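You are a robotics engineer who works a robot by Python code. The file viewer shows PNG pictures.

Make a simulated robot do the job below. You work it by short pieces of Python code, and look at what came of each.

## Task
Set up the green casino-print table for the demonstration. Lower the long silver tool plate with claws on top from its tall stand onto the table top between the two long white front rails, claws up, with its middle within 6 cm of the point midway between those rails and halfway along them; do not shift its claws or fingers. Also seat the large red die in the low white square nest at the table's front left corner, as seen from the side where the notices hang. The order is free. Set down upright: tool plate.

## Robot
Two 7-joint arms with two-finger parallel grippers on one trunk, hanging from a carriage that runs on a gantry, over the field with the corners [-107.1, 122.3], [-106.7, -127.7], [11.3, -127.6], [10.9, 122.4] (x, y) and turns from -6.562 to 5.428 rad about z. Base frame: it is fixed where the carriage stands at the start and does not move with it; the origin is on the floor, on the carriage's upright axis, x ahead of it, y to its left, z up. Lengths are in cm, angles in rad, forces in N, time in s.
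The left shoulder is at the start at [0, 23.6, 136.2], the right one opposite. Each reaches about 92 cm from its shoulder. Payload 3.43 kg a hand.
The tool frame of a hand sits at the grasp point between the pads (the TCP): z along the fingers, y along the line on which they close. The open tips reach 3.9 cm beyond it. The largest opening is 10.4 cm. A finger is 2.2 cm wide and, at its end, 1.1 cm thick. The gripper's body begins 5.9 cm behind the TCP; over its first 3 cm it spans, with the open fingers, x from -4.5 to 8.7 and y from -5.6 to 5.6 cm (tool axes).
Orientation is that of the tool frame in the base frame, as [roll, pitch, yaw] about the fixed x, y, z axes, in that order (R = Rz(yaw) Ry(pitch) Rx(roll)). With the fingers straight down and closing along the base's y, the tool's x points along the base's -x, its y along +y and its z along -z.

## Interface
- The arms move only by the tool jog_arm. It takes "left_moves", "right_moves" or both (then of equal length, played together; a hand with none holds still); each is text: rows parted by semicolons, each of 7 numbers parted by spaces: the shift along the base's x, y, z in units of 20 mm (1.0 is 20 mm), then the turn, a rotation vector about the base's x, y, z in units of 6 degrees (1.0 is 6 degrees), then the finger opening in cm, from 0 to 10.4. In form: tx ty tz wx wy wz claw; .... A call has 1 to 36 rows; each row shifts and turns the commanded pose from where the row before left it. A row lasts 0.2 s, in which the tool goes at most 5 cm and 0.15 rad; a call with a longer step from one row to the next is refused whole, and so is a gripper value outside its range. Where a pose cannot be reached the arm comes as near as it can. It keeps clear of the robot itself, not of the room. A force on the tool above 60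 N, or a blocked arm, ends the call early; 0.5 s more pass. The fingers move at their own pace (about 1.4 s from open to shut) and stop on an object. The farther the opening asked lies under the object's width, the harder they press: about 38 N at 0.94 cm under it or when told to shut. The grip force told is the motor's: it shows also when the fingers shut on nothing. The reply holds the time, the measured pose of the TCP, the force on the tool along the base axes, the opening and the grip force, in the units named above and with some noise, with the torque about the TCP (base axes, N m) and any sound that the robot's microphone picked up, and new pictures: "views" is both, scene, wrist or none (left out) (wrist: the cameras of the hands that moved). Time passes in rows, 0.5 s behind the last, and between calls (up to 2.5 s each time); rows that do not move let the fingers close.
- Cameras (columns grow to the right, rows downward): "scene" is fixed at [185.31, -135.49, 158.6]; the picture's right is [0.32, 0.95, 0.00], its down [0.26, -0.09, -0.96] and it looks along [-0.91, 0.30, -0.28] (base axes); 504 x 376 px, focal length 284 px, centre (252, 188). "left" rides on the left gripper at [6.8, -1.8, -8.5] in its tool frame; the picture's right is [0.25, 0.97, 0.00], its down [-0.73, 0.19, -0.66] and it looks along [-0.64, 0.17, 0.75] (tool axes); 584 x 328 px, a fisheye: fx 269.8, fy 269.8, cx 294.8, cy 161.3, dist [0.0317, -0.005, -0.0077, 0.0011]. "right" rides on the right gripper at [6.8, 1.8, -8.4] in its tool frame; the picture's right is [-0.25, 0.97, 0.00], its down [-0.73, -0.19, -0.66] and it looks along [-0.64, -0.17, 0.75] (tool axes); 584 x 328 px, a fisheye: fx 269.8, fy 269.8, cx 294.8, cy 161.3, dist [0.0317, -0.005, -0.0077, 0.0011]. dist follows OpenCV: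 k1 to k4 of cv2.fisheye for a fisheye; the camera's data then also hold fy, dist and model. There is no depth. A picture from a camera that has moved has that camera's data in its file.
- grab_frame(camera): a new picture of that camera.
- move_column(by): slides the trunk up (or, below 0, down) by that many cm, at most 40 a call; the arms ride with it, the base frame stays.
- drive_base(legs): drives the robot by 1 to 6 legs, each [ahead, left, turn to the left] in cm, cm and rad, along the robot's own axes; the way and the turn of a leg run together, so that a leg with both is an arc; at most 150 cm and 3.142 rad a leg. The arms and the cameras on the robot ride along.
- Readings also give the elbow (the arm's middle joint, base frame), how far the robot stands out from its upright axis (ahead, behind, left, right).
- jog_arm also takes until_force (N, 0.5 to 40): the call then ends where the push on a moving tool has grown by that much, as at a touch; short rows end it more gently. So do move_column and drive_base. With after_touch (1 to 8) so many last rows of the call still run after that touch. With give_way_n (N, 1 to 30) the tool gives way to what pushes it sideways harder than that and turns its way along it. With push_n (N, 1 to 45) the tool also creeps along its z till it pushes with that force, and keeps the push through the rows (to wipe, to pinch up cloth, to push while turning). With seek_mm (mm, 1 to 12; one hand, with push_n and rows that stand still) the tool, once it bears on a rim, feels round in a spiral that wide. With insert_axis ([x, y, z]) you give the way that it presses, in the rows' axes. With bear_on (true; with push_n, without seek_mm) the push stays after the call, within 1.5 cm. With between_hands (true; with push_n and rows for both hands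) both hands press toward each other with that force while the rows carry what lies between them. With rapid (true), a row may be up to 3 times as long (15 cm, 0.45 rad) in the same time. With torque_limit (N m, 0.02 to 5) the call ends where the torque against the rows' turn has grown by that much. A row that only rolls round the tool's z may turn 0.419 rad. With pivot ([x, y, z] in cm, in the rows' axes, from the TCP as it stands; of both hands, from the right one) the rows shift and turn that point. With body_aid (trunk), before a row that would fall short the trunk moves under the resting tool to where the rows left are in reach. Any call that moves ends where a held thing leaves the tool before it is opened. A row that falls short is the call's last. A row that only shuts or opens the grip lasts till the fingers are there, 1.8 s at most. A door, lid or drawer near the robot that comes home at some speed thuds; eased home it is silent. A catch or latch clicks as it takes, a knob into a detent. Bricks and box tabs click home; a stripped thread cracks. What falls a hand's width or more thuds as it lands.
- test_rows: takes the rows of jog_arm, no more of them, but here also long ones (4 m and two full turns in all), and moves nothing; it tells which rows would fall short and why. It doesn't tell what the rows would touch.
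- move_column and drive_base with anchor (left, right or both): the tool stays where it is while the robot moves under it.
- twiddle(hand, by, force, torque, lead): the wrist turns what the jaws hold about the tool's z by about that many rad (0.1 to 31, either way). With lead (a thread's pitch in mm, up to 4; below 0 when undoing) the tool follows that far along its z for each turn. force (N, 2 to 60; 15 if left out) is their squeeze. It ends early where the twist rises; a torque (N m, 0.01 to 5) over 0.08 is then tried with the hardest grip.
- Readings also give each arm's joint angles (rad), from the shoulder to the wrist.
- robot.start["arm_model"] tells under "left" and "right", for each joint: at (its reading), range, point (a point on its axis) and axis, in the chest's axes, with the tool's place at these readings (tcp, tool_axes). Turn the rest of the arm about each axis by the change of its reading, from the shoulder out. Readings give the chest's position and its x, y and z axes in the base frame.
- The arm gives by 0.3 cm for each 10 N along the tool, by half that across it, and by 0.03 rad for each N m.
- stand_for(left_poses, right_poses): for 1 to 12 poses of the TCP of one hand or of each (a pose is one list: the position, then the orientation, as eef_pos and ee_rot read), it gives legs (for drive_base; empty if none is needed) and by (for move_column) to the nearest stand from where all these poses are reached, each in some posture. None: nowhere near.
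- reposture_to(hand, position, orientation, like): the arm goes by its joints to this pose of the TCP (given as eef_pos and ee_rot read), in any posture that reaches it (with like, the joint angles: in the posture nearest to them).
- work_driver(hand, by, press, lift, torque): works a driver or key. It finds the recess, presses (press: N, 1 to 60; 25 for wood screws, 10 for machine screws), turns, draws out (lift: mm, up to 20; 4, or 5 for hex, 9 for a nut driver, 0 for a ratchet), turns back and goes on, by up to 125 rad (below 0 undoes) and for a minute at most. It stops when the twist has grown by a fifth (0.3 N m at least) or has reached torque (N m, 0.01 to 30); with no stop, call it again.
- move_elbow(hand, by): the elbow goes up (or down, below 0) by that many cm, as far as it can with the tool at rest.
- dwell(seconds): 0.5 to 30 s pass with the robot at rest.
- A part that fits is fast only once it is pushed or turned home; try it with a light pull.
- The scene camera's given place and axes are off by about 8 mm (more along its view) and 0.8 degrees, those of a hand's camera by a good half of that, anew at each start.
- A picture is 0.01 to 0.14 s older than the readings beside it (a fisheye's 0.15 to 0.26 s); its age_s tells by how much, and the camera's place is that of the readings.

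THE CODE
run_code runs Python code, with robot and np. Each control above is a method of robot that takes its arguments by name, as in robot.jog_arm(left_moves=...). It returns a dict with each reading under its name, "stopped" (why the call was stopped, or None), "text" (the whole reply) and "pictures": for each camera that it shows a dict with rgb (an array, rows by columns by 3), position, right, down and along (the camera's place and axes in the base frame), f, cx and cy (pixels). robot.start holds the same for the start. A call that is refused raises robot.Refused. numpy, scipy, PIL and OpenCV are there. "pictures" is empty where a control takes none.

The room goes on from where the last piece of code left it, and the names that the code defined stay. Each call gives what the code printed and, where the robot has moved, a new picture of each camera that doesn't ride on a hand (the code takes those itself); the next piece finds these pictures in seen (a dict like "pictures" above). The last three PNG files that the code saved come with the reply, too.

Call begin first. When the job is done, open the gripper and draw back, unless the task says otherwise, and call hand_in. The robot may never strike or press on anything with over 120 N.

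Request:
begin()

```text
The code runs in /workdir/runs/start0.
time_s: 0.0
left_eef_pos: [61.61, 41.06, 107.75]
left_ee_rot: [3.14, 0.002, -3.141]
left_contact_force: [0.4, 0.1, 0.0]
left_torque: [0.02, -0.03, 0.03]
left_gripper_width: 10.39
left_grip_force: 0.1
left_joint angles: [0.276, 0.958, -0.127, 1.117, 2.124, 2.543, 1.847]
left_elbow: [26.59, 30.97, 118.51]
right_eef_pos: [37.16, -51.33, 113.29]
right_ee_rot: [-3.141, -0.001, 3.141]
right_contact_force: [-0.1, 0.2, 1.2]
right_torque: [0.02, 0.04, -0.03]
right_gripper_width: 10.42
right_grip_force: 0.2
right_joint angles: [0.642, -0.333, 1.639, 0.754, 1.847, 2.861, 1.206]
right_elbow: [9.0, -30.45, 120.32]
trunk travel left (down, up): [-37.5, 26.5]
robot x, y, heading: [0.02, 0.08, -0.0]
stands out: [67.4, 12.7, 47.7, 57.9]
chest position: [-0.01, 0.04, 136.05]
chest axes: [[1.0, 0.0, 0.0], [0.0, 1.0, 0.0], [0.0, 0.0, 1.0]]
at 0 s; pictures: scene
```

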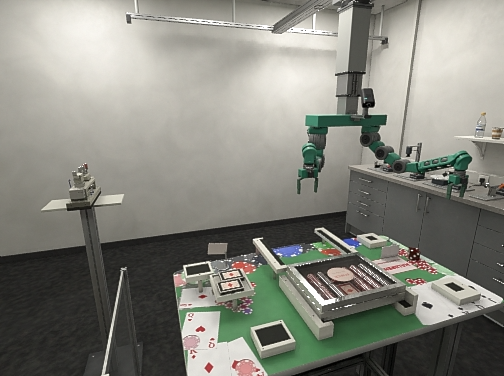

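```python
from PIL import Image
import cv2, json
print(robot.start.keys())
print(json.dumps(robot.start['arm_model'],default=str)[:4000])
def save(p,name,scale=2,crop=None):
    im=Image.fromarray(p['rgb'])
    if crop: im=im.crop(crop)
    im=im.resize((int(im.width*scale),int(im.height*scale)),Image.LANCZOS)
    im.save(name)
r=robot.grab_frame(camera='scene'); print(r.keys()); 
S0=r['pictures']['scene']
print({k:v for k,v in S0.items() if k!='rgb'})
save(S0,'s.png',3)
L=robot.grab_frame(camera='left')['pictures']['left']; save(L,'l.png',2)
R=robot.grab_frame(camera='right')['pictures']['right']; save(R,'r.png',2)
print({k:v for k,v in L.items() if k!='rgb'})
```

```text
dict_keys(['stopped', 'text', 'time_s', 'left_eef_pos', 'left_ee_rot', 'left_contact_force', 'left_torque', 'left_gripper_width', 'left_grip_force', 'left_joint angles', 'left_elbow', 'right_eef_pos', 'right_ee_rot', 'right_contact_force', 'right_torque', 'right_gripper_width', 'right_grip_force', 'right_joint angles', 'right_elbow', 'trunk travel left (down, up)', 'robot x, y, heading', 'stands out', 'chest position', 'chest axes', 'pictures', 'arm_model'])
{"left": {"at": [0.27663, 0.95871, -0.12776, 1.11771, 2.12372, 2.54347, 1.84603], "range": [[-1.8675, 1.8675], [-1.15192, 2.16421], [-0.45379, 1.65806], [0.03491, 2.56563], [-2.86234, 2.86234], [-2.86234, 2.86234], [-3.00197, 3.00197]], "point": [[0.0, 23.59, 10.28], [0.0, 23.59, 0.0], [12.73, 27.21, -9.29], [26.65, 31.16, -17.42], [38.76, 34.59, -16.46], [61.66, 41.1, -7.01], [61.66, 41.09, -14.01]], "axis": [[0.0, 0.0, 1.0], [0.2731, -0.962, 0.0], [0.2731, -0.962, 0.0], [0.2731, -0.962, 0.0], [-0.8941, -0.2538, -0.3689], [-0.8329, 0.2363, 0.5004], [0.0004, 0.0006, 1.0]], "slides": [false, false, false, false, false, false, false], "tcp": [61.65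, 41.08, -28.46], "tool_axes": [[-1.0, 0.0008, 0.0004], [0.0008, 1.0, -0.0006], [-0.0004, -0.0006, -1.0]]}, "right": {"at": [0.64141, -0.33318, 1.63956, 0.75451, 1.84726, 2.86007, 1.20567], "range": [[-1.8675, 1.8675], [-1.15192, 2.16421], [-0.45379, 1.65806], [0.03491, 2.56563], [-2.86234, 2.86234], [-2.86234, 2.86234], [-3.00197, 3.00197]], "point": [[0.0, -23.59, 10.28], [0.0, -23.59, 0.0], [-4.24, -20.43, -15.28], [9.05, -30.35, -15.88], [18.99, -37.77, -13.52], [37.09, -51.29, -1.47], [37.1, -51.29, -8.47]], "axis": [[0.0, 0.0, -1.0], [-0.5984, -0.8012, 0.0], [-0.5984, -0.8012, 0.0], [-0.5984, -0.8012, 0.0], [0.7069, -0.5279, 0.4707], [0.8092, -0.3093, -0.4995], [0.0008, -0.0001, -1.0]], "slides": [false, false, false, false, false, false, false], "tcp": [37.11, -51.29, -22.91], "tool_axes": [[-1.0, 0.0001, -0.0008], [0.0001, 1.0, -0.0001], [0.0008, -0.0001, -1.0]]}}
dict_keys(['stopped', 'text', 'taken', 'pictures'])
{'position': array([ 185.31, -135.49,  158.6 ]), 'right': array([0.3151, 0.9491, 0.    ]), 'down': array([ 0.262 , -0.087 , -0.9611]), 'along': array([-0.9122,  0.3029, -0.2761]), 'f': 284.3, 'cx': 252.0, 'cy': 188.0, 'age_s': 0.044}
{'position': array([ 54.89,  39.31, 116.25]), 'right': array([-2.523e-01,  9.677e-01,  5.000e-04]), 'down': array([0.73  , 0.1899, 0.6566]), 'along': array([ 0.6353,  0.166 , -0.7542]), 'f': 269.8, 'cx': 294.8, 'cy': 161.3, 'fy': 269.8, 'dist': array([ 0.0317, -0.005 , -0.0077,  0.0011]), 'model': 'fisheye', 'age_s': 0.173}
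at 0 s; pictures: s.png, l.png, r.png
```

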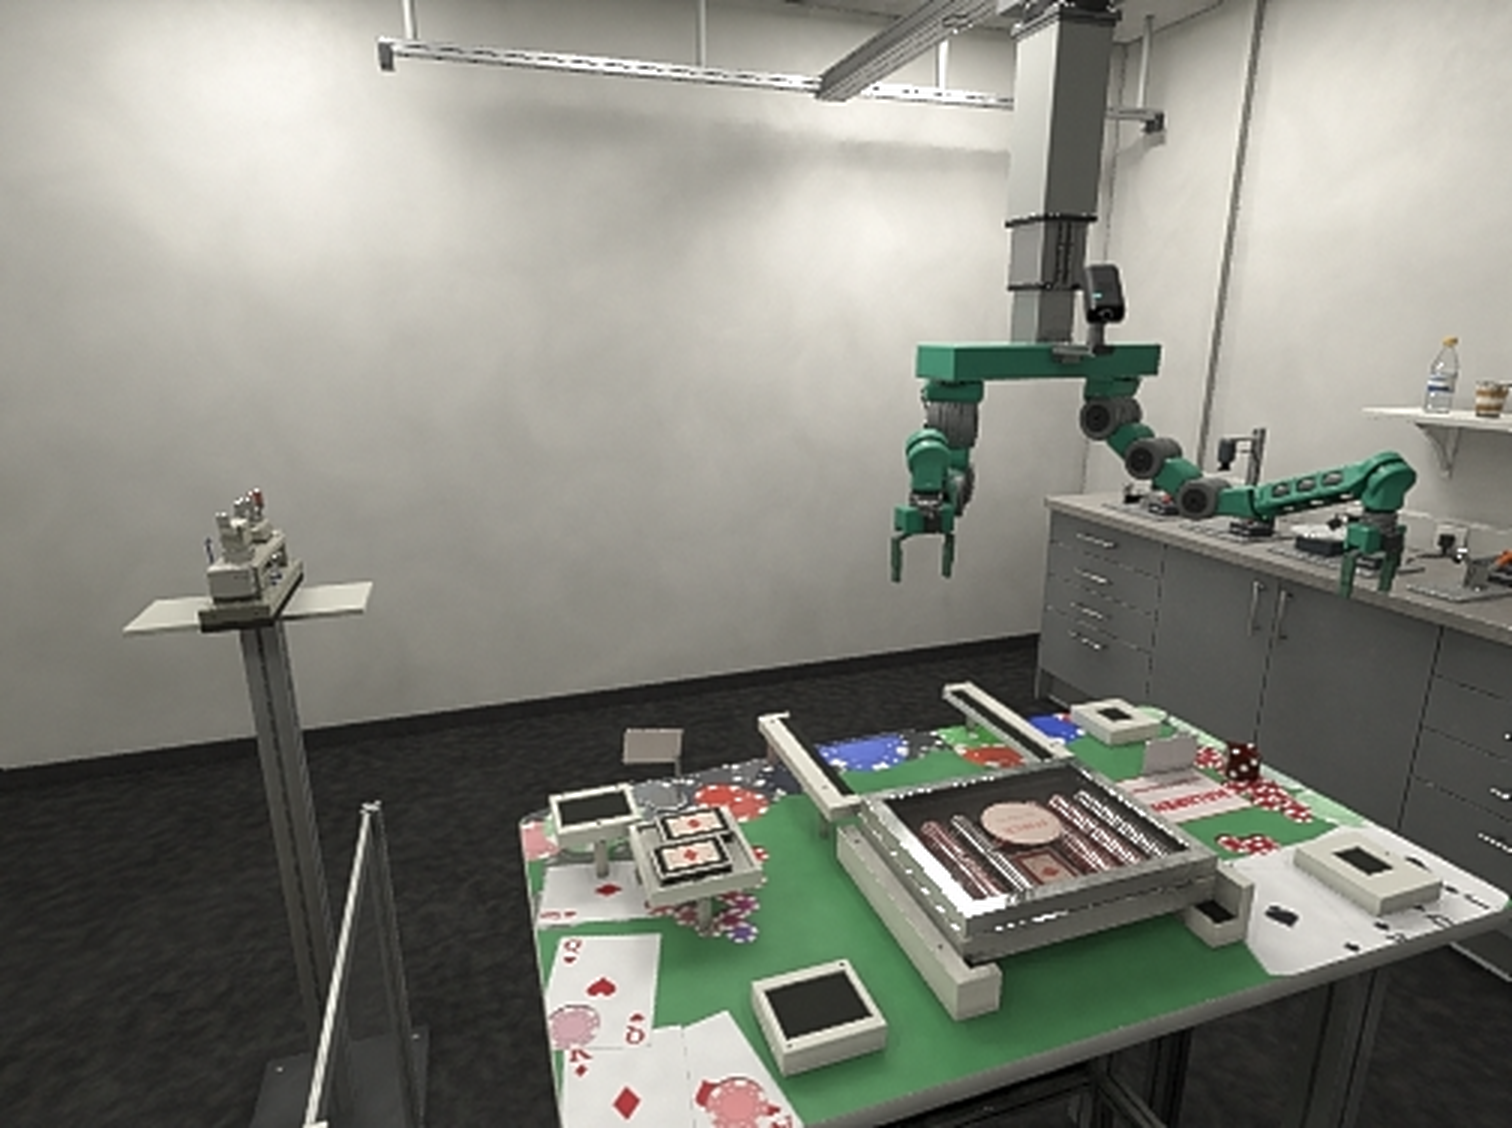

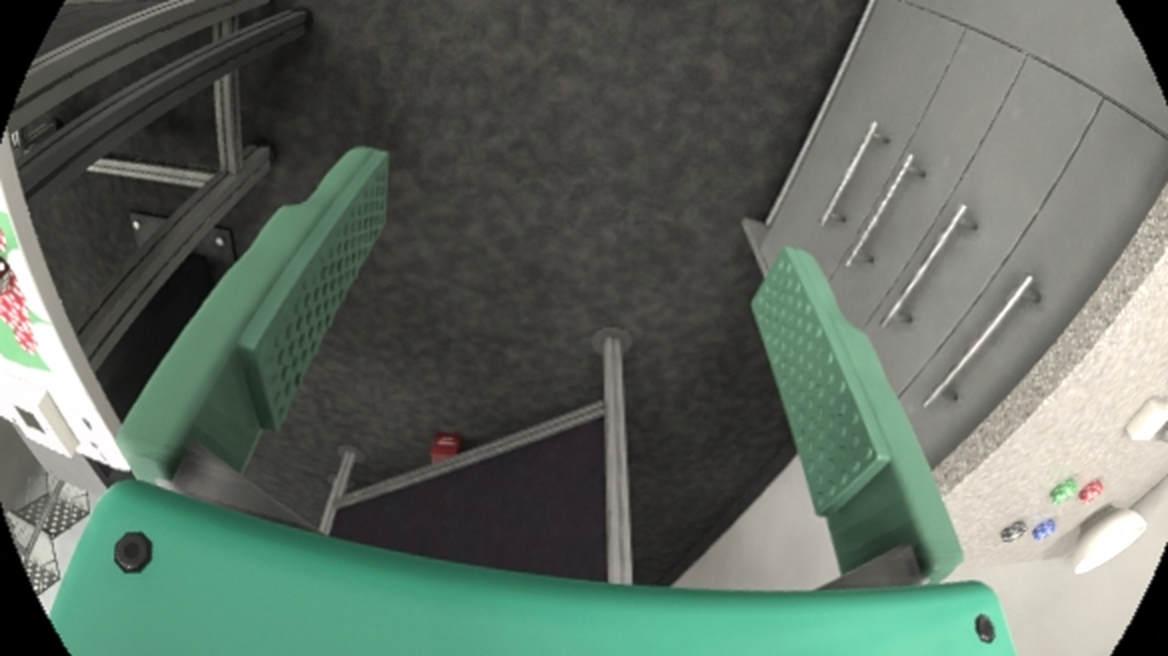

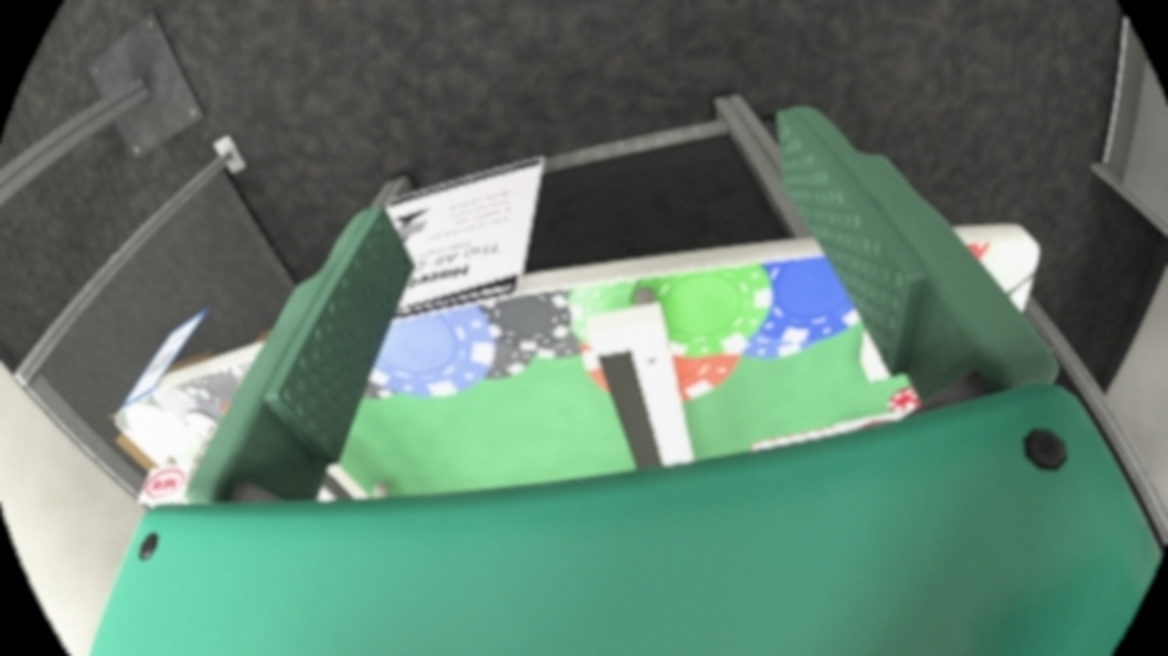

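```python
from scipy.spatial.transform import Rotation as Rot
np.set_printoptions(precision=2,suppress=True,linewidth=160)
def ray(p,u,v):
    x=(u-p['cx'])/p['f']; y=(v-p['cy'])/p.get('fy',p['f'])
    if p.get('model')=='fisheye':
        td=np.hypot(x,y); k=p['dist']; t=td
        for _ in range(20):
            f=t*(1+k[0]*t**2+k[1]*t**4+k[2]*t**6+k[3]*t**8)-td
            df=1+3*k[0]*t**2+5*k[1]*t**4+7*k[2]*t**6+9*k[3]*t**8
            t-=f/df
        d=np.array([np.sin(t)*x/max(td,1e-9),np.sin(t)*y/max(td,1e-9),np.cos(t)])
    else: d=np.array([x,y,1.])
    w=d[0]*np.array(p['right'])+d[1]*np.array(p['down'])+d[2]*np.array(p['along'])
    return np.array(p['position'],float),w/np.linalg.norm(w)
def proj(p,P):
    P=np.atleast_2d(np.array(P,float))-np.array(p['position'])
    x=P@np.array(p['right']);y=P@np.array(p['down']);z=P@np.array(p['along'])
    if p.get('model')=='fisheye':
        r=np.hypot(x,y);t=np.arctan2(r,z);k=p['dist']
        td=t*(1+k[0]*t**2+k[1]*t**4+k[2]*t**6+k[3]*t**8)
        td=np.where(t>1.5,10,td)
        s=td/np.maximum(r,1e-9)
        return np.stack([p['cx']+p['f']*x*s,p['cy']+p['fy']*y*s],-1)
    return np.stack([p['cx']+p['f']*x/z,p['cy']+p['f']*y/z],-1)
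def onz(p,u,v,z):
    o,d=ray(p,u,v); return o+d*(z-o[2])/d[2]
def tri(*obs):
    A=np.zeros((3,3));b=np.zeros(3);rs=[]
    for p,u,v in obs:
        o,d=ray(p,u,v);M=np.eye(3)-np.outer(d,d);A+=M;b+=M@o;rs.append((o,M))
    X=np.linalg.solve(A,b)
    return X,np.array([np.linalg.norm(M@(X-o)) for o,M in rs])
print('rail end',tri((S0,955/3,688/3),(R,625/2,318/2)))
print('corner',tri((S0,1165/3,705/3),(R,1030/2,235/2)))
for z in (75,):
  for n,(u,v) in dict(fr=(520,820),fl=(1165,705),bl=(1512,905),nest=(1115,715),die=(1242,775),r1a=(772,718),r1b=(845,808),r2a=(957,688),r2b=(1060,758)).items():
    print(n,onz(S0,u/3,v/3,z))
print('stand base',onz(S0,340/3,1090/3,0))
print('stand',tri((S0,340/3,1090/3),(R,145/2,88/2)))
save(S0,'a.png',8,(20,150,150,230))
save(S0,'b.png',5,(160,215,504,376))
```

```text
rail end (array([ 56.2 , -53.33,  91.53]), array([0.31, 0.31]))
corner (array([ 63.24, -10.04,  83.78]), array([1.28, 1.28]))
fr [  48.97 -133.39   75.  ]
fl [47.36  7.43 75.  ]
bl [118.45   4.96  75.  ]
nest [47.96 -6.79 75.  ]
die [76.66 -1.73 75.  ]
r1a [ 25.6  -78.78  75.  ]
r1b [ 63.28 -78.29  75.  ]
r2a [ 24.51 -32.17  75.  ]
r2b [ 60.21 -30.48  75.  ]
stand base [  20.23 -174.5     0.  ]
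stand (array([  19.64, -174.35,   -1.23]), array([0.6, 0.6]))
at 0 s; pictures: a.png, b.png
```

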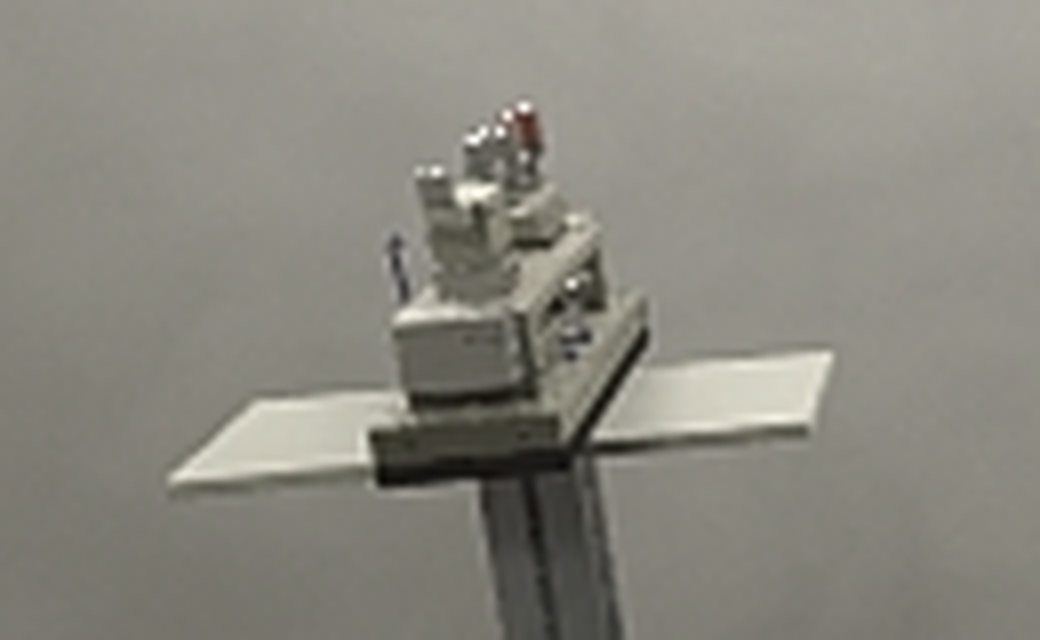

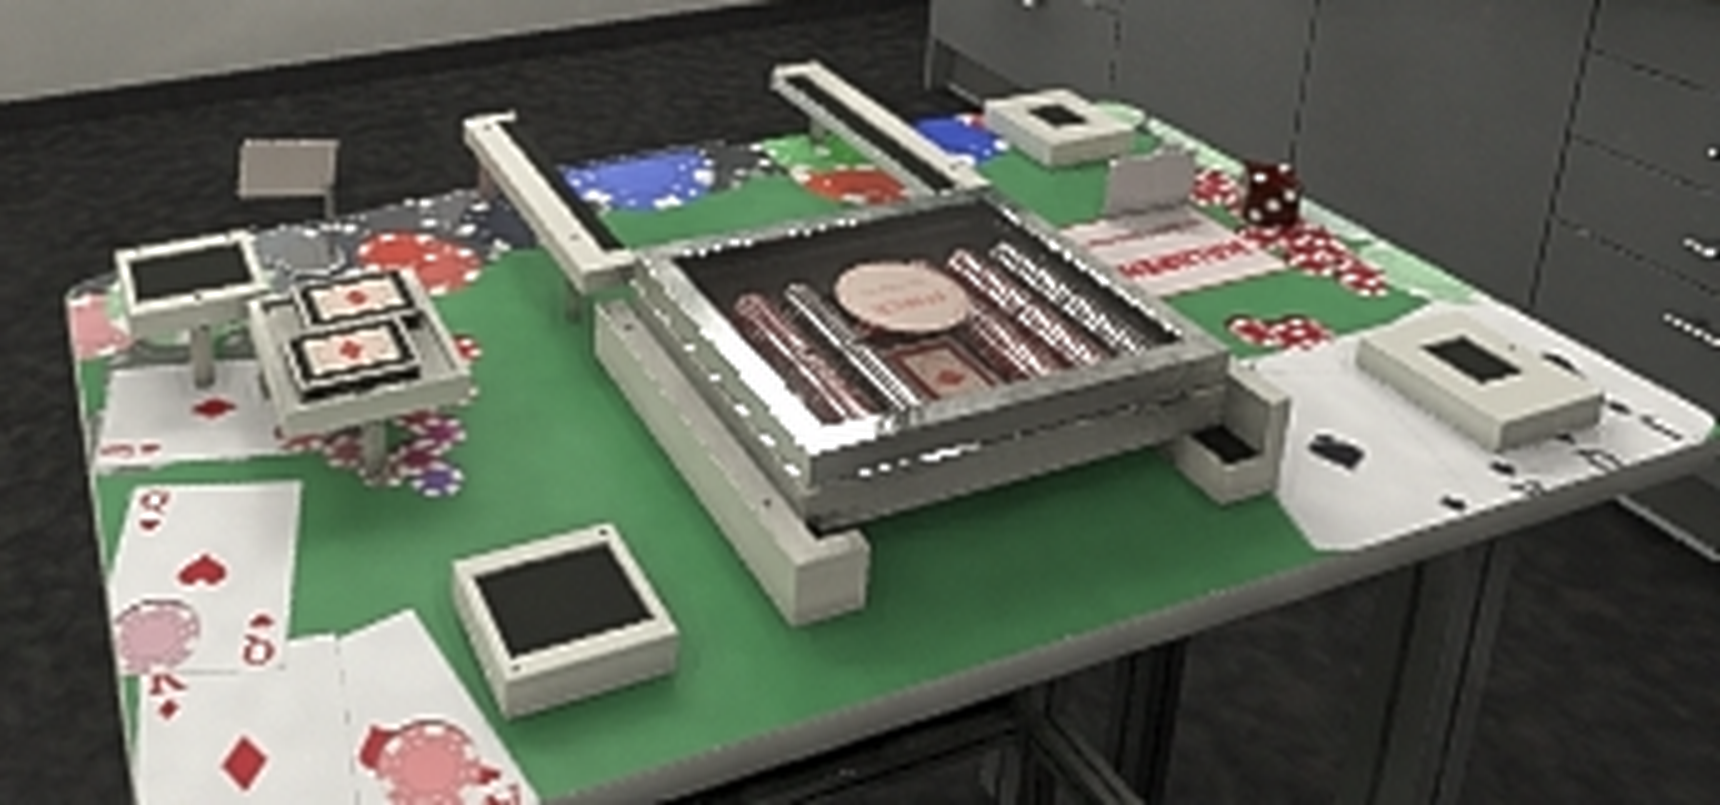

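```python
st={}
def upd(r,show=True):
    for k,v in r.items():
        if k not in('pictures','text'): st[k]=v
    if show:
        print('t',r.get('time_s'),'stopped:',r.get('stopped'))
        for h in('left','right'):
            if h+'_eef_pos' in r: print(' ',h,r[h+'_eef_pos'],r[h+'_ee_rot'],'F',r[h+'_contact_force'],'T',r[h+'_torque'],'w',r[h+'_gripper_width'],'g',r[h+'_grip_force'])
        print('  base',r.get('robot x, y, heading'),'trunk',r.get('trunk travel left (down, up)'))
        keys=set(robot.start.keys())
        ex={k:v for k,v in r.items() if k not in keys}
        if ex: print('  extra',ex)
    return r
upd(robot.start,False)
def pose(h): return np.array(st[h+'_eef_pos'],float),Rot.from_euler('xyz',st[h+'_ee_rot'])
def mkrows(p0,R0,p1,R1,claw,step=3.0,rstep=0.12,n=None,hold=0):
    d=np.array(p1,float)-p0; w=(R1*R0.inv()).as_rotvec()
    if n is None: n=max(1,int(np.ceil(max(np.linalg.norm(d)/step,np.linalg.norm(w)/rstep))))
    row=' '.join('%.5f'%x for x in list(d/n/2)+list(np.degrees(w)/n/6))+' %.2f'%claw
    return [row]*n+['0 0 0 0 0 0 %.2f'%claw]*hold
claw={'left':10.4,'right':10.4}
def goto(h,p=None,Rt=None,c=None,step=3.0,rstep=0.12,hold=0,test=False,show=True,**kw):
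    p0,R0=pose(h)
    if p is None:p=p0
    if Rt is None:Rt=R0
    if c is None:c=claw[h]
    rows=mkrows(p0,R0,p,Rt,c,step,rstep,hold=hold)
    if test:
        r=robot.test_rows(**{h+'_moves':';'.join(rows[:36])}); print(r['text']); return r
    claw[h]=c
    for i in range(0,len(rows),36):
        r=robot.jog_arm(**{h+'_moves':';'.join(rows[i:i+36])},views='none',**kw)
        upd(r,show and (i+36>=len(rows) or bool(r['stopped'])))
        if r['stopped']: break
    return r
def grab(c): return robot.grab_frame(camera=c)['pictures'][c]
def rect(p,f=330,size=(1100,800),along=None,up=(0,0,1)):
    a=np.array(p['along'] if along is None else along,float);a/=np.linalg.norm(a)
    rt=np.cross(a,up);rt/=np.linalg.norm(rt);dn=np.cross(a,rt)
    q=dict(position=np.array(p['position']),right=rt,down=dn,along=a,f=f,cx=size[0]/2,cy=size[1]/2)
    u,v=np.meshgrid(np.arange(size[0]),np.arange(size[1]))
    D=((u-q['cx'])/f)[...,None]*rt+((v-q['cy'])/f)[...,None]*dn+a
    m=proj(p,D.reshape(-1,3)+q['position']).reshape(size[1],size[0],2).astype(np.float32)
    q['rgb']=cv2.remap(p['rgb'],m[...,0],m[...,1],cv2.INTER_CUBIC)
    return q
o,d=ray(S0,85,207); print('stand top',o+d*(20-o[0])/d[0])
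print('screen',tri((S0,372/3,805/3),(R,20/2,378/2)))
print('screen foot',onz(R,228/2,152/2,0))
r=upd(robot.move_column(by=22))
r=upd(robot.drive_base(legs=[[0,-60,0]]))
print(r['text'])
L=grab('left');R=grab('right')
Image.fromarray(np.vstack([L['rgb'][::-1,::-1],R['rgb'][::-1,::-1]])).resize((1168,1312),Image.LANCZOS).save('a.png')
```

```text
stand top [  20.   -175.36  106.5 ]
screen (array([  49.65, -156.33,   83.54]), array([0.71, 0.71]))
screen foot [  48.66 -155.85    0.  ]
t 3.3 stopped: None
  left [61.62, 41.1, 129.56] [3.14, 0.002, 3.14] F [0.9, 0.7, 0.1] T [-0.05, -0.01, -0.02] w 10.39 g 0.0
  right [37.09, -51.33, 135.13] [-3.141, -0.001, 3.141] F [-0.5, 0.1, 0.1] T [0.0, 0.0, 0.02] w 10.42 g 0.0
  base [0.02, 0.08, -0.0] trunk [-59.5, 4.5]
t 6.7 stopped: None
  left [61.49, -18.01, 129.78] [3.141, 0.001, -3.134] F [-0.4, 1.5, 0.2] T [-0.01, 0.02, 0.01] w 10.39 g 0.1
  right [38.0, -110.66, 135.36] [3.141, 0.002, -3.13] F [-0.4, 0.2, 0.7] T [0.0, 0.02, -0.02] w 10.42 g 0.1
  base [0.36, -59.58, 0.01] trunk [-59.4, 4.6]
time_s: 6.7
left_eef_pos: [61.49, -18.01, 129.78]
left_ee_rot: [3.141, 0.001, -3.134]
left_contact_force: [-0.4, 1.5, 0.2]
left_torque: [-0.01, 0.02, 0.01]
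left_gripper_width: 10.39
left_grip_force: 0.1
left_joint angles: [0.276, 0.949, -0.105, 1.105, 2.122, 2.546, 1.845]
left_elbow: [26.51, -28.46, 140.84]
right_eef_pos: [38.0, -110.66, 135.36]
right_ee_rot: [3.141, 0.002, -3.13]
right_contact_force: [-0.4, 0.2, 0.7]
right_torque: [0.0, 0.02, -0.02]
right_gripper_width: 10.42
right_grip_force: 0.1
right_joint angles: [0.641, -0.333, 1.646, 0.75, 1.841, 2.868, 1.199]
right_elbow: [9.67, -89.77, 142.31]
trunk travel left (down, up): [-59.4, 4.6]
robot x, y, heading: [0.36, -59.58, 0.01]
stands out: [67.4, 12.7, 47.7, 57.9]
chest position: [0.18, -59.74, 158.04]
chest axes: [[0.9999, 0.0101, 0.0], [-0.0101, 0.9999, 0.0001], [0.0, -0.0001, 1.0]]
at 7 s; pictures: scene, a.png
```

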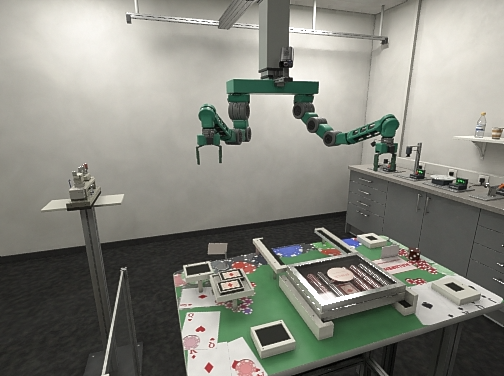

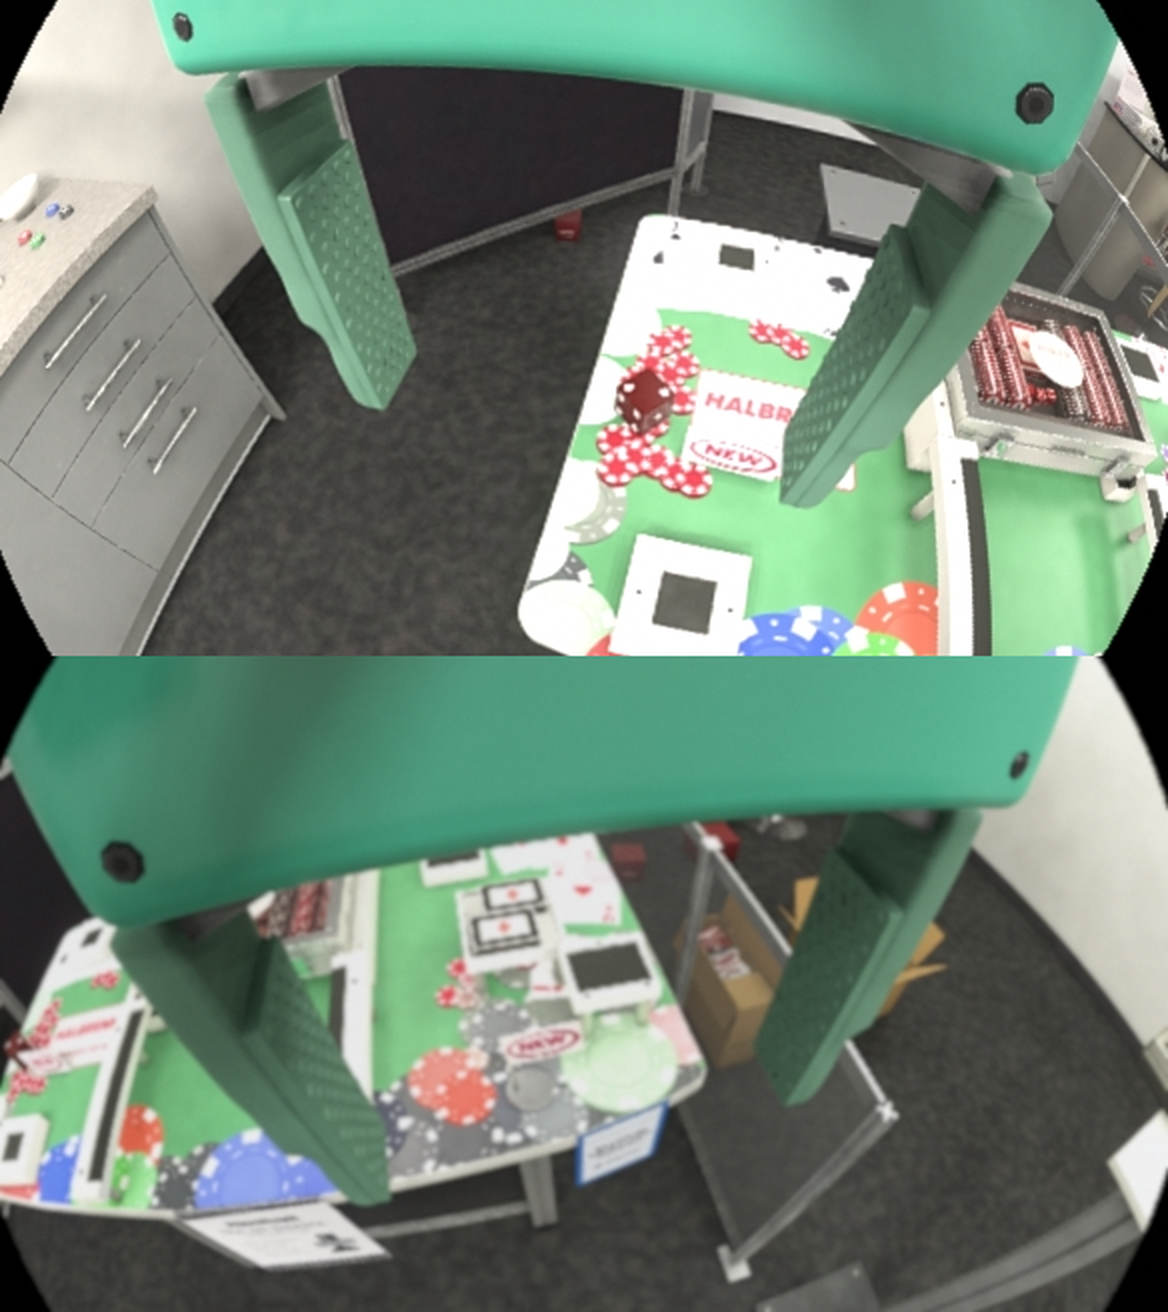

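```python
V={}
V['a']=L
DOWN=Rot.from_euler('xyz',[np.pi,0,np.pi])
def flipsave(ps,name,s=2):
    im=np.vstack([p['rgb'][::-1,::-1] for p in ps]); Image.fromarray(im).resize((int(im.shape[1]*s),int(im.shape[0]*s)),Image.LANCZOS).save(name)
goto('left',[60,-35,125],DOWN,hold=2); V['b']=grab('left')
goto('left',[55,-55,125],DOWN,hold=2); V['c']=grab('left')
goto('left',[55,-70,125],DOWN,hold=2); V['d']=grab('left')
flipsave([V['b'],V['c']],'a.png');flipsave([V['d']],'b.png')
```

```text
t 8.4 stopped: None
  left [60.1, -34.81, 125.18] [3.138, 0.002, -3.138] F [0.4, 0.1, 0.3] T [-0.01, -0.04, 0.01] w 10.39 g 0.0
  right [38.01, -110.69, 135.36] [3.141, 0.002, -3.13] F [-0.4, -0.1, 0.7] T [0.0, -0.03, -0.06] w 10.42 g 0.1
  base [0.37, -59.62, 0.01] trunk [-59.4, 4.6]
  extra {'left_mean force': [-0.17, -0.43, -0.02], 'right_mean force': [0.01, 0.01, -0.11], "left joints allow a turn about the tool's z of": [5.236, -0.873]}
t 10.6 stopped: None
  left [55.02, -55.68, 124.52] [-3.134, -0.003, -3.141] F [0.6, 0.6, -0.9] T [-0.03, 0.0, 0.02] w 10.39 g 0.0
  right [37.99, -110.71, 135.36] [3.141, 0.002, -3.13] F [0.4, 0.4, 0.8] T [0.02, -0.01, 0.0] w 10.42 g 0.1
  base [0.36, -59.62, 0.01] trunk [-59.4, 4.6]
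  extra {'left_mean force': [0.19, -0.12, -0.31], 'right_mean force': [0.24, 0.41, 0.22], "left joints allow a turn about the tool's z of": [5.585, -0.524]}
t 12.4 stopped: None
  left [55.04, -69.48, 125.21] [3.134, -0.003, -3.139] F [0.0, 0.4, -0.5] T [0.01, -0.03, 0.03] w 10.39 g 0.0
  right [38.0, -110.71, 135.37] [3.141, 0.002, -3.13] F [-0.5, -0.4, 0.6] T [0.02, -0.01, -0.01] w 10.42 g 0.1
  base [0.36, -59.62, 0.01] trunk [-59.4, 4.6]
  extra {'left_mean force': [0.24, -0.64, -0.12], 'right_mean force': [0.07, 0.07, 0.14], "left joints allow a turn about the tool's z of": [5.76, -0.175]}
at 12 s; pictures: scene, a.png, b.png
```

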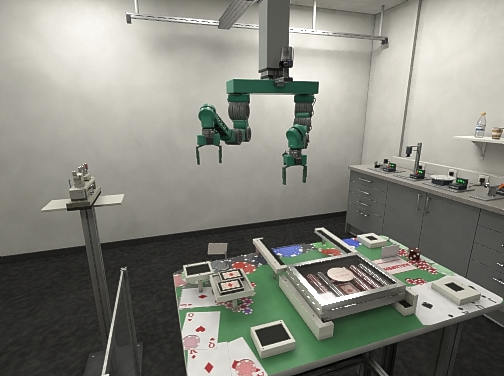

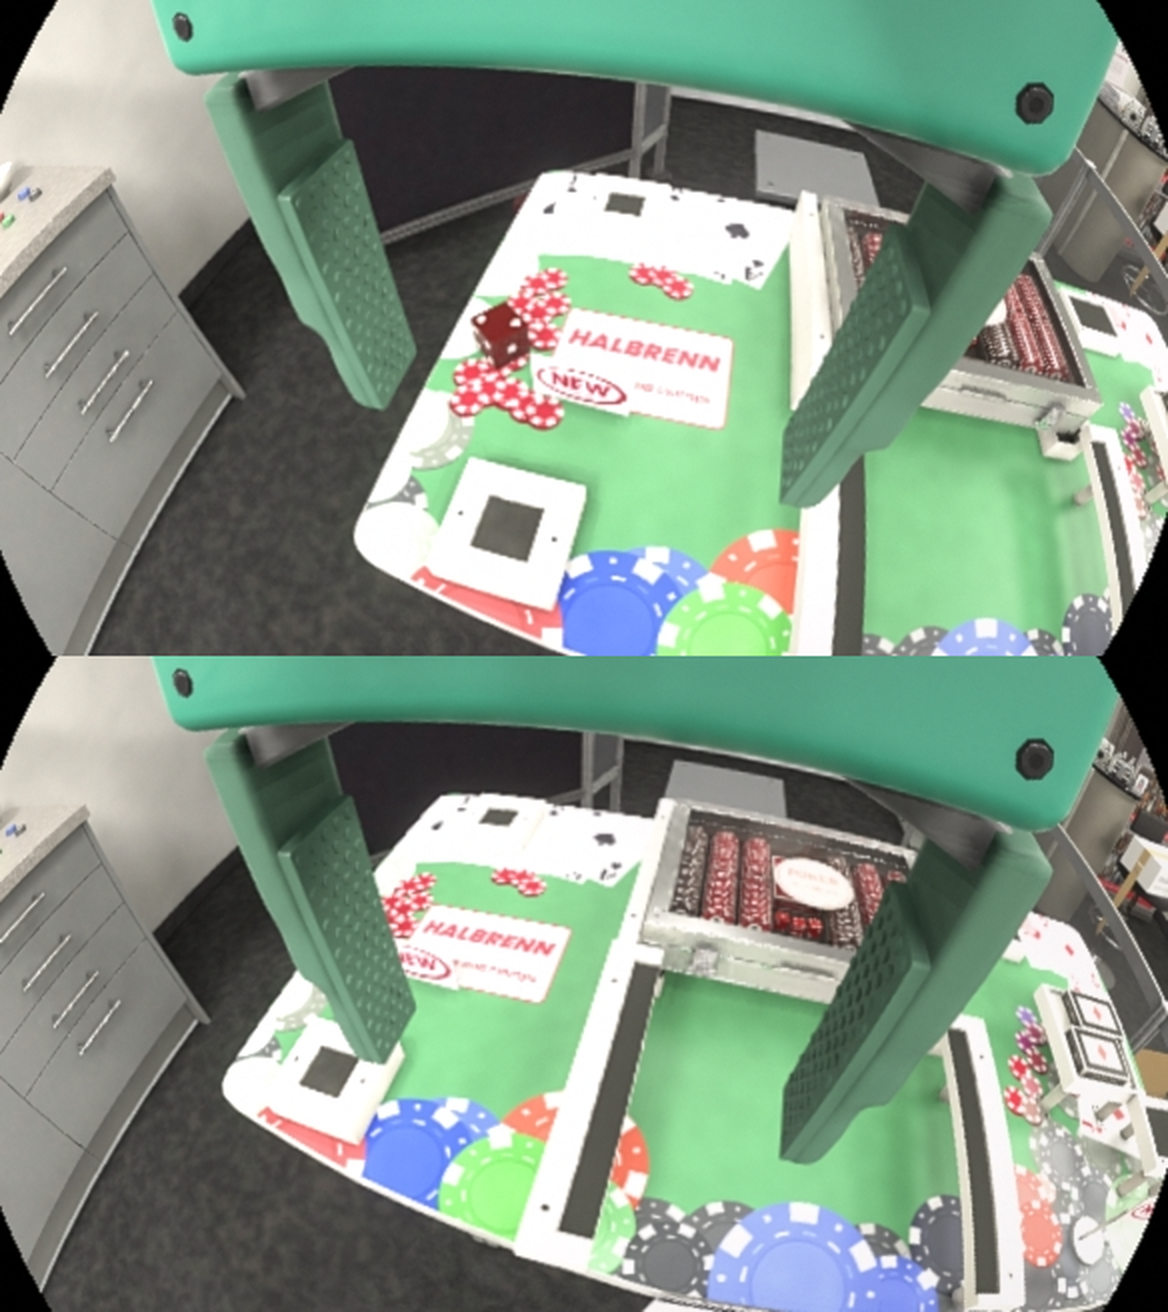

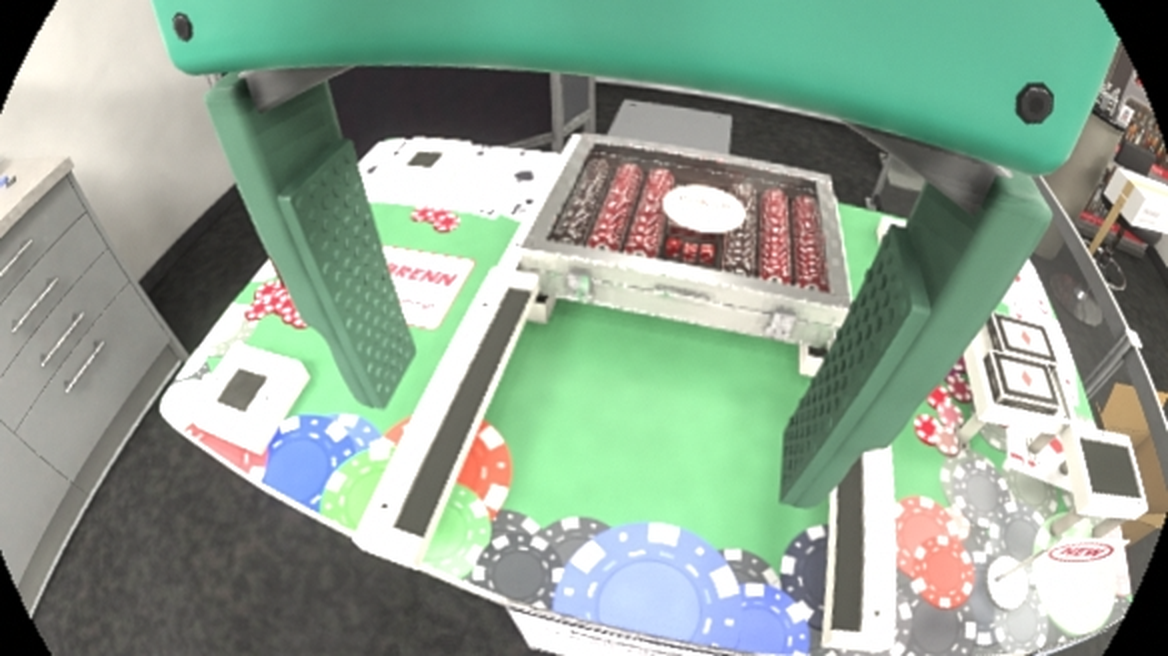

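```python
def ortho(p,z,xr,yr,s=10):
    # image: up=+x, left=+y
    xs=np.arange(xr[1],xr[0],-1/s); ys=np.arange(yr[1],yr[0],-1/s)
    Y,X=np.meshgrid(ys,xs)
    m=proj(p,np.stack([X,Y,np.full_like(X,z)],-1).reshape(-1,3)).reshape(X.shape+(2,)).astype(np.float32)
    return cv2.remap(p['rgb'],m[...,0],m[...,1],cv2.INTER_CUBIC)
def grid(im,xr,yr,s,step=10):
    im=im.copy()
    for x in np.arange(np.ceil(xr[0]/step)*step,xr[1],step):
        v=int(round((xr[1]-x)*s)); cv2.line(im,(0,v),(im.shape[1],v),(255,0,255),1); cv2.putText(im,'%g'%x,(2,v-2),0,0.45,(255,0,255),1)
    for y in np.arange(np.ceil(yr[0]/step)*step,yr[1],step):
        u=int(round((yr[1]-y)*s)); cv2.line(im,(u,0),(u,im.shape[0]),(255,0,255),1); cv2.putText(im,'%g'%y,(u+2,12),0,0.45,(255,0,255),1)
    return im
def F(p,u,v,s=2): # pixel in flipped, scaled picture -> obs
    return (p,583-((u+.5)/s-.5),327-((v+.5)/s-.5))
for z in np.arange(80,88,0.5):
    a=ortho(V['a'],z,(60,70),(-48,-33),6).astype(float);b=ortho(V['b'],z,(60,70),(-48,-33),6).astype(float);c=ortho(V['c'],z,(60,70),(-48,-33),6).astype(float)
    a2=ortho(V['c'],z,(58,66),(-80,-64),6).astype(float);b2=ortho(V['d'],z,(58,66),(-80,-64),6).astype(float)
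    print(z,np.corrcoef(b.ravel(),c.ravel())[0,1],np.corrcoef(a2.ravel(),b2.ravel())[0,1])
print('rail1 dot',tri(F(V['c'],545,1207-656),F(V['d'],384,506)))
print('rail1 dot far',tri(F(V['c'],614,981-656),F(V['d'],484,304),F(V['a'],952,481)))
print('rail2 dot',tri(F(V['c'],1009,1275-656),F(V['d'],877,613)))
print('nest dot',tri(F(V['a'],639,592),F(V['b'],461,513)),tri(F(V['a'],730,610),F(V['b'],554,539)))
```

```text
80.0 0.37153722229680264 0.5637358297858184
80.5 0.3949552635899593 0.5980207899429276
81.0 0.4161384432479739 0.6226784478848061
81.5 0.43436624315885675 0.6441575258025642
82.0 0.45085878156575643 0.6685401415973754
82.5 0.46784061590344633 0.6943271314632108
83.0 0.4875574887429196 0.7177593670089535
83.5 0.5109089186280491 0.7381754259450093
84.0 0.5389375173924836 0.758656433268087
84.5 0.5722305290251837 0.7863003571270691
85.0 0.6122036820878205 0.8209954625858785
85.5 0.6598647951817153 0.8561710931278896
86.0 0.7088263856407653 0.8779592726633335
86.5 0.7346750211856482 0.8700770176128141
87.0 0.7187073511993732 0.8345653212335506
87.5 0.6762595047207494 0.7854109389164179
rail1 dot (array([ 59.67, -52.12,  94.44]), array([0.13, 0.13]))
rail1 dot far (array([ 82.82, -52.12,  94.02]), array([0.1 , 0.36, 0.28]))
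rail2 dot (array([ 59.98, -92.26,  93.25]), array([0.12, 0.12]))
nest dot (array([ 67.82, -22.14,  89.23]), array([0.17, 0.17])) (array([ 67.88, -30.66,  89.  ]), array([0.15, 0.15]))
at 12 s; pictures: none, as the robot has not moved
```

```python
xr,yr=(50,100),(-105,-40)
Image.fromarray(np.vstack([grid(ortho(V[k],93.7,xr,yr,12),xr,yr,12) for k in 'cd'])).save('a.png')
xr,yr=(55,105),(-50,-10)
Image.fromarray(np.hstack([grid(ortho(V[k],89,xr,yr,16),xr,yr,16) for k in 'ab'])).save('b.png')
```

```text
at 12 s; pictures: a.png, b.png
```

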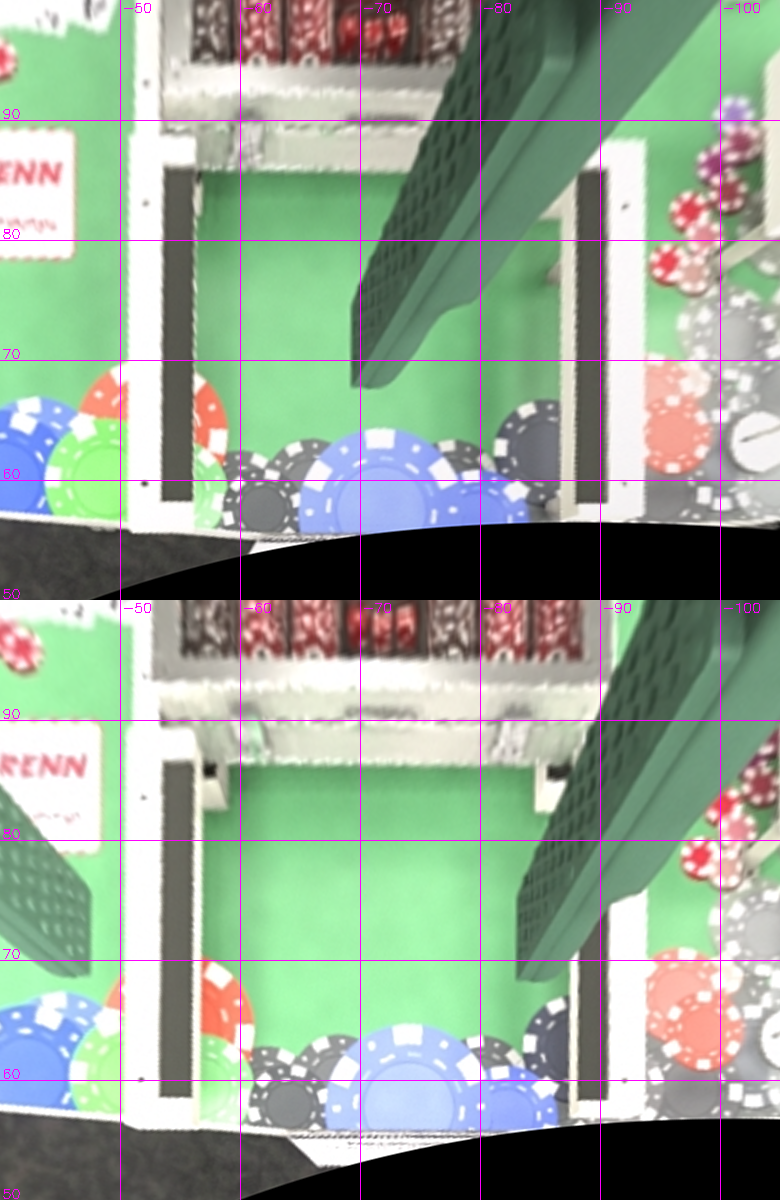

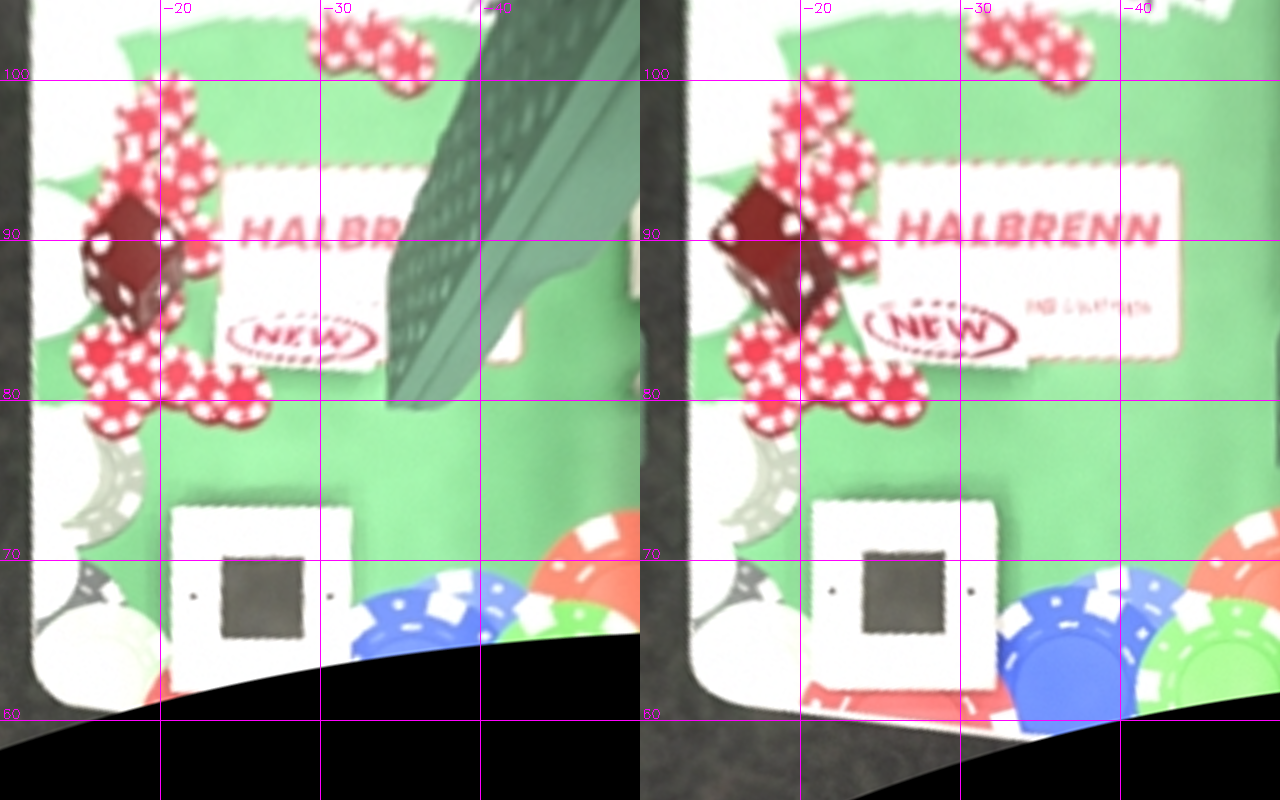

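```python
r=upd(robot.dwell(seconds=1.0))
goto('left',[42,-12,128],DOWN*Rot.from_euler('z',-0.6),hold=2)
r=upd(robot.drive_base(legs=[[7,14,0],[0,0,-1.0]]))
r=upd(robot.dwell(seconds=1.0))
print(st['left_joint angles'])
```

```text
t 13.4 stopped: None
  left [55.03, -69.48, 125.21] [3.134, -0.003, -3.139] F [0.5, -0.3, -0.7] T [-0.02, 0.01, 0.0] w 10.39 g 0.1
  right [37.99, -110.71, 135.37] [3.141, 0.002, -3.13] F [0.3, 0.9, -0.3] T [-0.05, 0.0, 0.01] w 10.42 g 0.0
  base [0.36, -59.62, 0.01] trunk [-59.4, 4.6]
  extra {'left_mean force': [0.07, -0.31, 0.12], 'right_mean force': [0.09, 0.02, -0.08]}
t 18.1 stopped: None
  left [41.74, -12.11, 127.89] [-3.131, 0.0, -2.545] F [0.2, -0.7, 0.5] T [0.02, 0.0, -0.01] w 10.39 g 0.0
  right [37.99, -110.71, 135.36] [3.141, 0.002, -3.13] F [0.0, 0.5, -0.2] T [-0.04, -0.02, 0.03] w 10.42 g 0.0
  base [0.36, -59.62, 0.01] trunk [-59.4, 4.6]
  extra {'left_mean force': [-0.19, 0.26, -0.06], 'right_mean force': [-0.11, -0.09, -0.05], "left joints allow a turn about the tool's z of": [5.236, -1.047]}
t 22.0 stopped: None
  left [69.73, -53.07, 127.83] [-3.134, 0.0, 2.757] F [-0.5, -1.0, 0.3] T [0.01, -0.01, 0.01] w 10.39 g 0.1
  right [-14.26, -104.54, 135.35] [-3.141, 0.002, 2.17] F [-0.2, 0.1, 0.7] T [0.0, 0.0, -0.03] w 10.42 g 0.1
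  base [6.93, -44.88, -0.969] trunk [-61.7, 2.3]
t 23.0 stopped: None
  left [69.88, -53.1, 127.8] [-3.134, 0.002, 2.757] F [0.2, 0.2, -0.4] T [0.03, 0.01, 0.03] w 10.39 g 0.0
  right [-14.27, -104.7, 135.29] [-3.141, 0.001, 2.17] F [0.0, 0.2, 0.3] T [-0.02, 0.02, 0.02] w 10.42 g 0.0
  base [6.93, -44.88, -0.969] trunk [-61.7, 2.3]
  extra {'left_mean force': [0.19, 0.22, -0.12], 'right_mean force': [-0.13, 0.19, 0.18]}
[0.517, -0.103, 0.929, 1.203, 1.965, 2.742, 2.03]
at 23 s; pictures: scene
```

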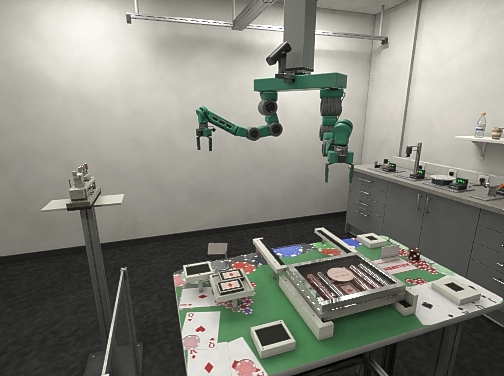

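```python
def yawR(psi,pitch=0):  # psi: heading of the hand; pitch>0 tips the fingers forward
    return Rot.from_euler('z',psi)*Rot.from_euler('y',-pitch)*DOWN
def fine(h,p,Rt,c=None,tol=0.12,rtol=0.008,n=3,**kw):
    r=goto(h,p,Rt,c,hold=2,show=False,**kw)
    for i in range(n):
        if r['stopped']: break
        p0,R0=pose(h)
        if np.linalg.norm(p0-p)<tol and (Rt*R0.inv()).magnitude()<rtol: break
        r=goto(h,p,Rt,c,hold=2,show=False)
    print('t',st['time_s'],r['stopped'],h,st[h+'_eef_pos'],st[h+'_ee_rot'],'F',st[h+'_contact_force'],'w',st[h+'_gripper_width'],'g',st[h+'_grip_force'],'q',st[h+'_joint angles'])
    return r
r=upd(robot.move_column(by=-14))
goto('left',[80,-24,108],yawR(0.3),test=True)
```

```text
t 25.2 stopped: None
  left [69.92, -53.08, 113.88] [-3.133, 0.0, 2.757] F [0.6, 0.2, -0.4] T [-0.02, -0.03, -0.01] w 10.39 g 0.0
  right [-14.21, -104.65, 121.31] [-3.141, 0.002, 2.17] F [0.5, 0.4, -0.4] T [-0.02, -0.05, 0.0] w 10.42 g 0.0
  base [6.93, -44.88, -0.969] trunk [-47.7, 16.3]
every row is in reach
at 25 s; pictures: scene
```

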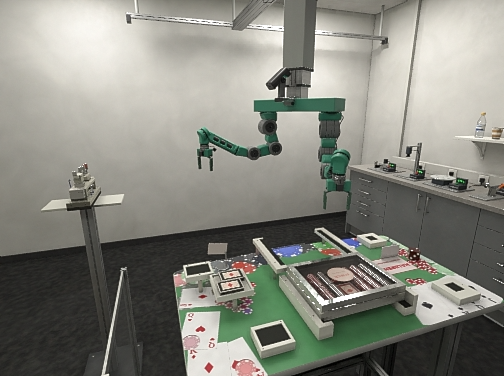

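```python
fine('left',np.array([62,-28,104.]),yawR(0)); V['e']=grab('left')
fine('left',np.array([80,-22,104.]),yawR(0)); V['f']=grab('left')
flipsave([V['e'],V['f']],'a.png')
goto('left',[87,-21,102],yawR(0.85),test=True)
```

```text
t 29.2 None left [62.03, -28.02, 104.04] [-3.138, 0.005, -3.142] F [0.8, -1.0, 0.4] w 10.39 g 0.1 q [1.077, -0.503, 0.663, 1.724, 2.234, 2.402, 2.124]
t 32.0 None left [80.02, -21.98, 103.9] [-3.139, 0.0, -3.135] F [-0.5, 0.5, 0.6] w 10.39 g 0.0 q [1.152, 0.223, 0.473, 1.087, 2.346, 2.234, 2.169]
left hand would fall short: row 8 (row 8: joint 7 at its end (1 is at the shoulder); short by 0.9 cm and 0.105 rad; another posture of the arm reaches the last pose; with body_aid the robot looks for a place from which the rows are in reach)
at 32 s; pictures: scene, a.png
```

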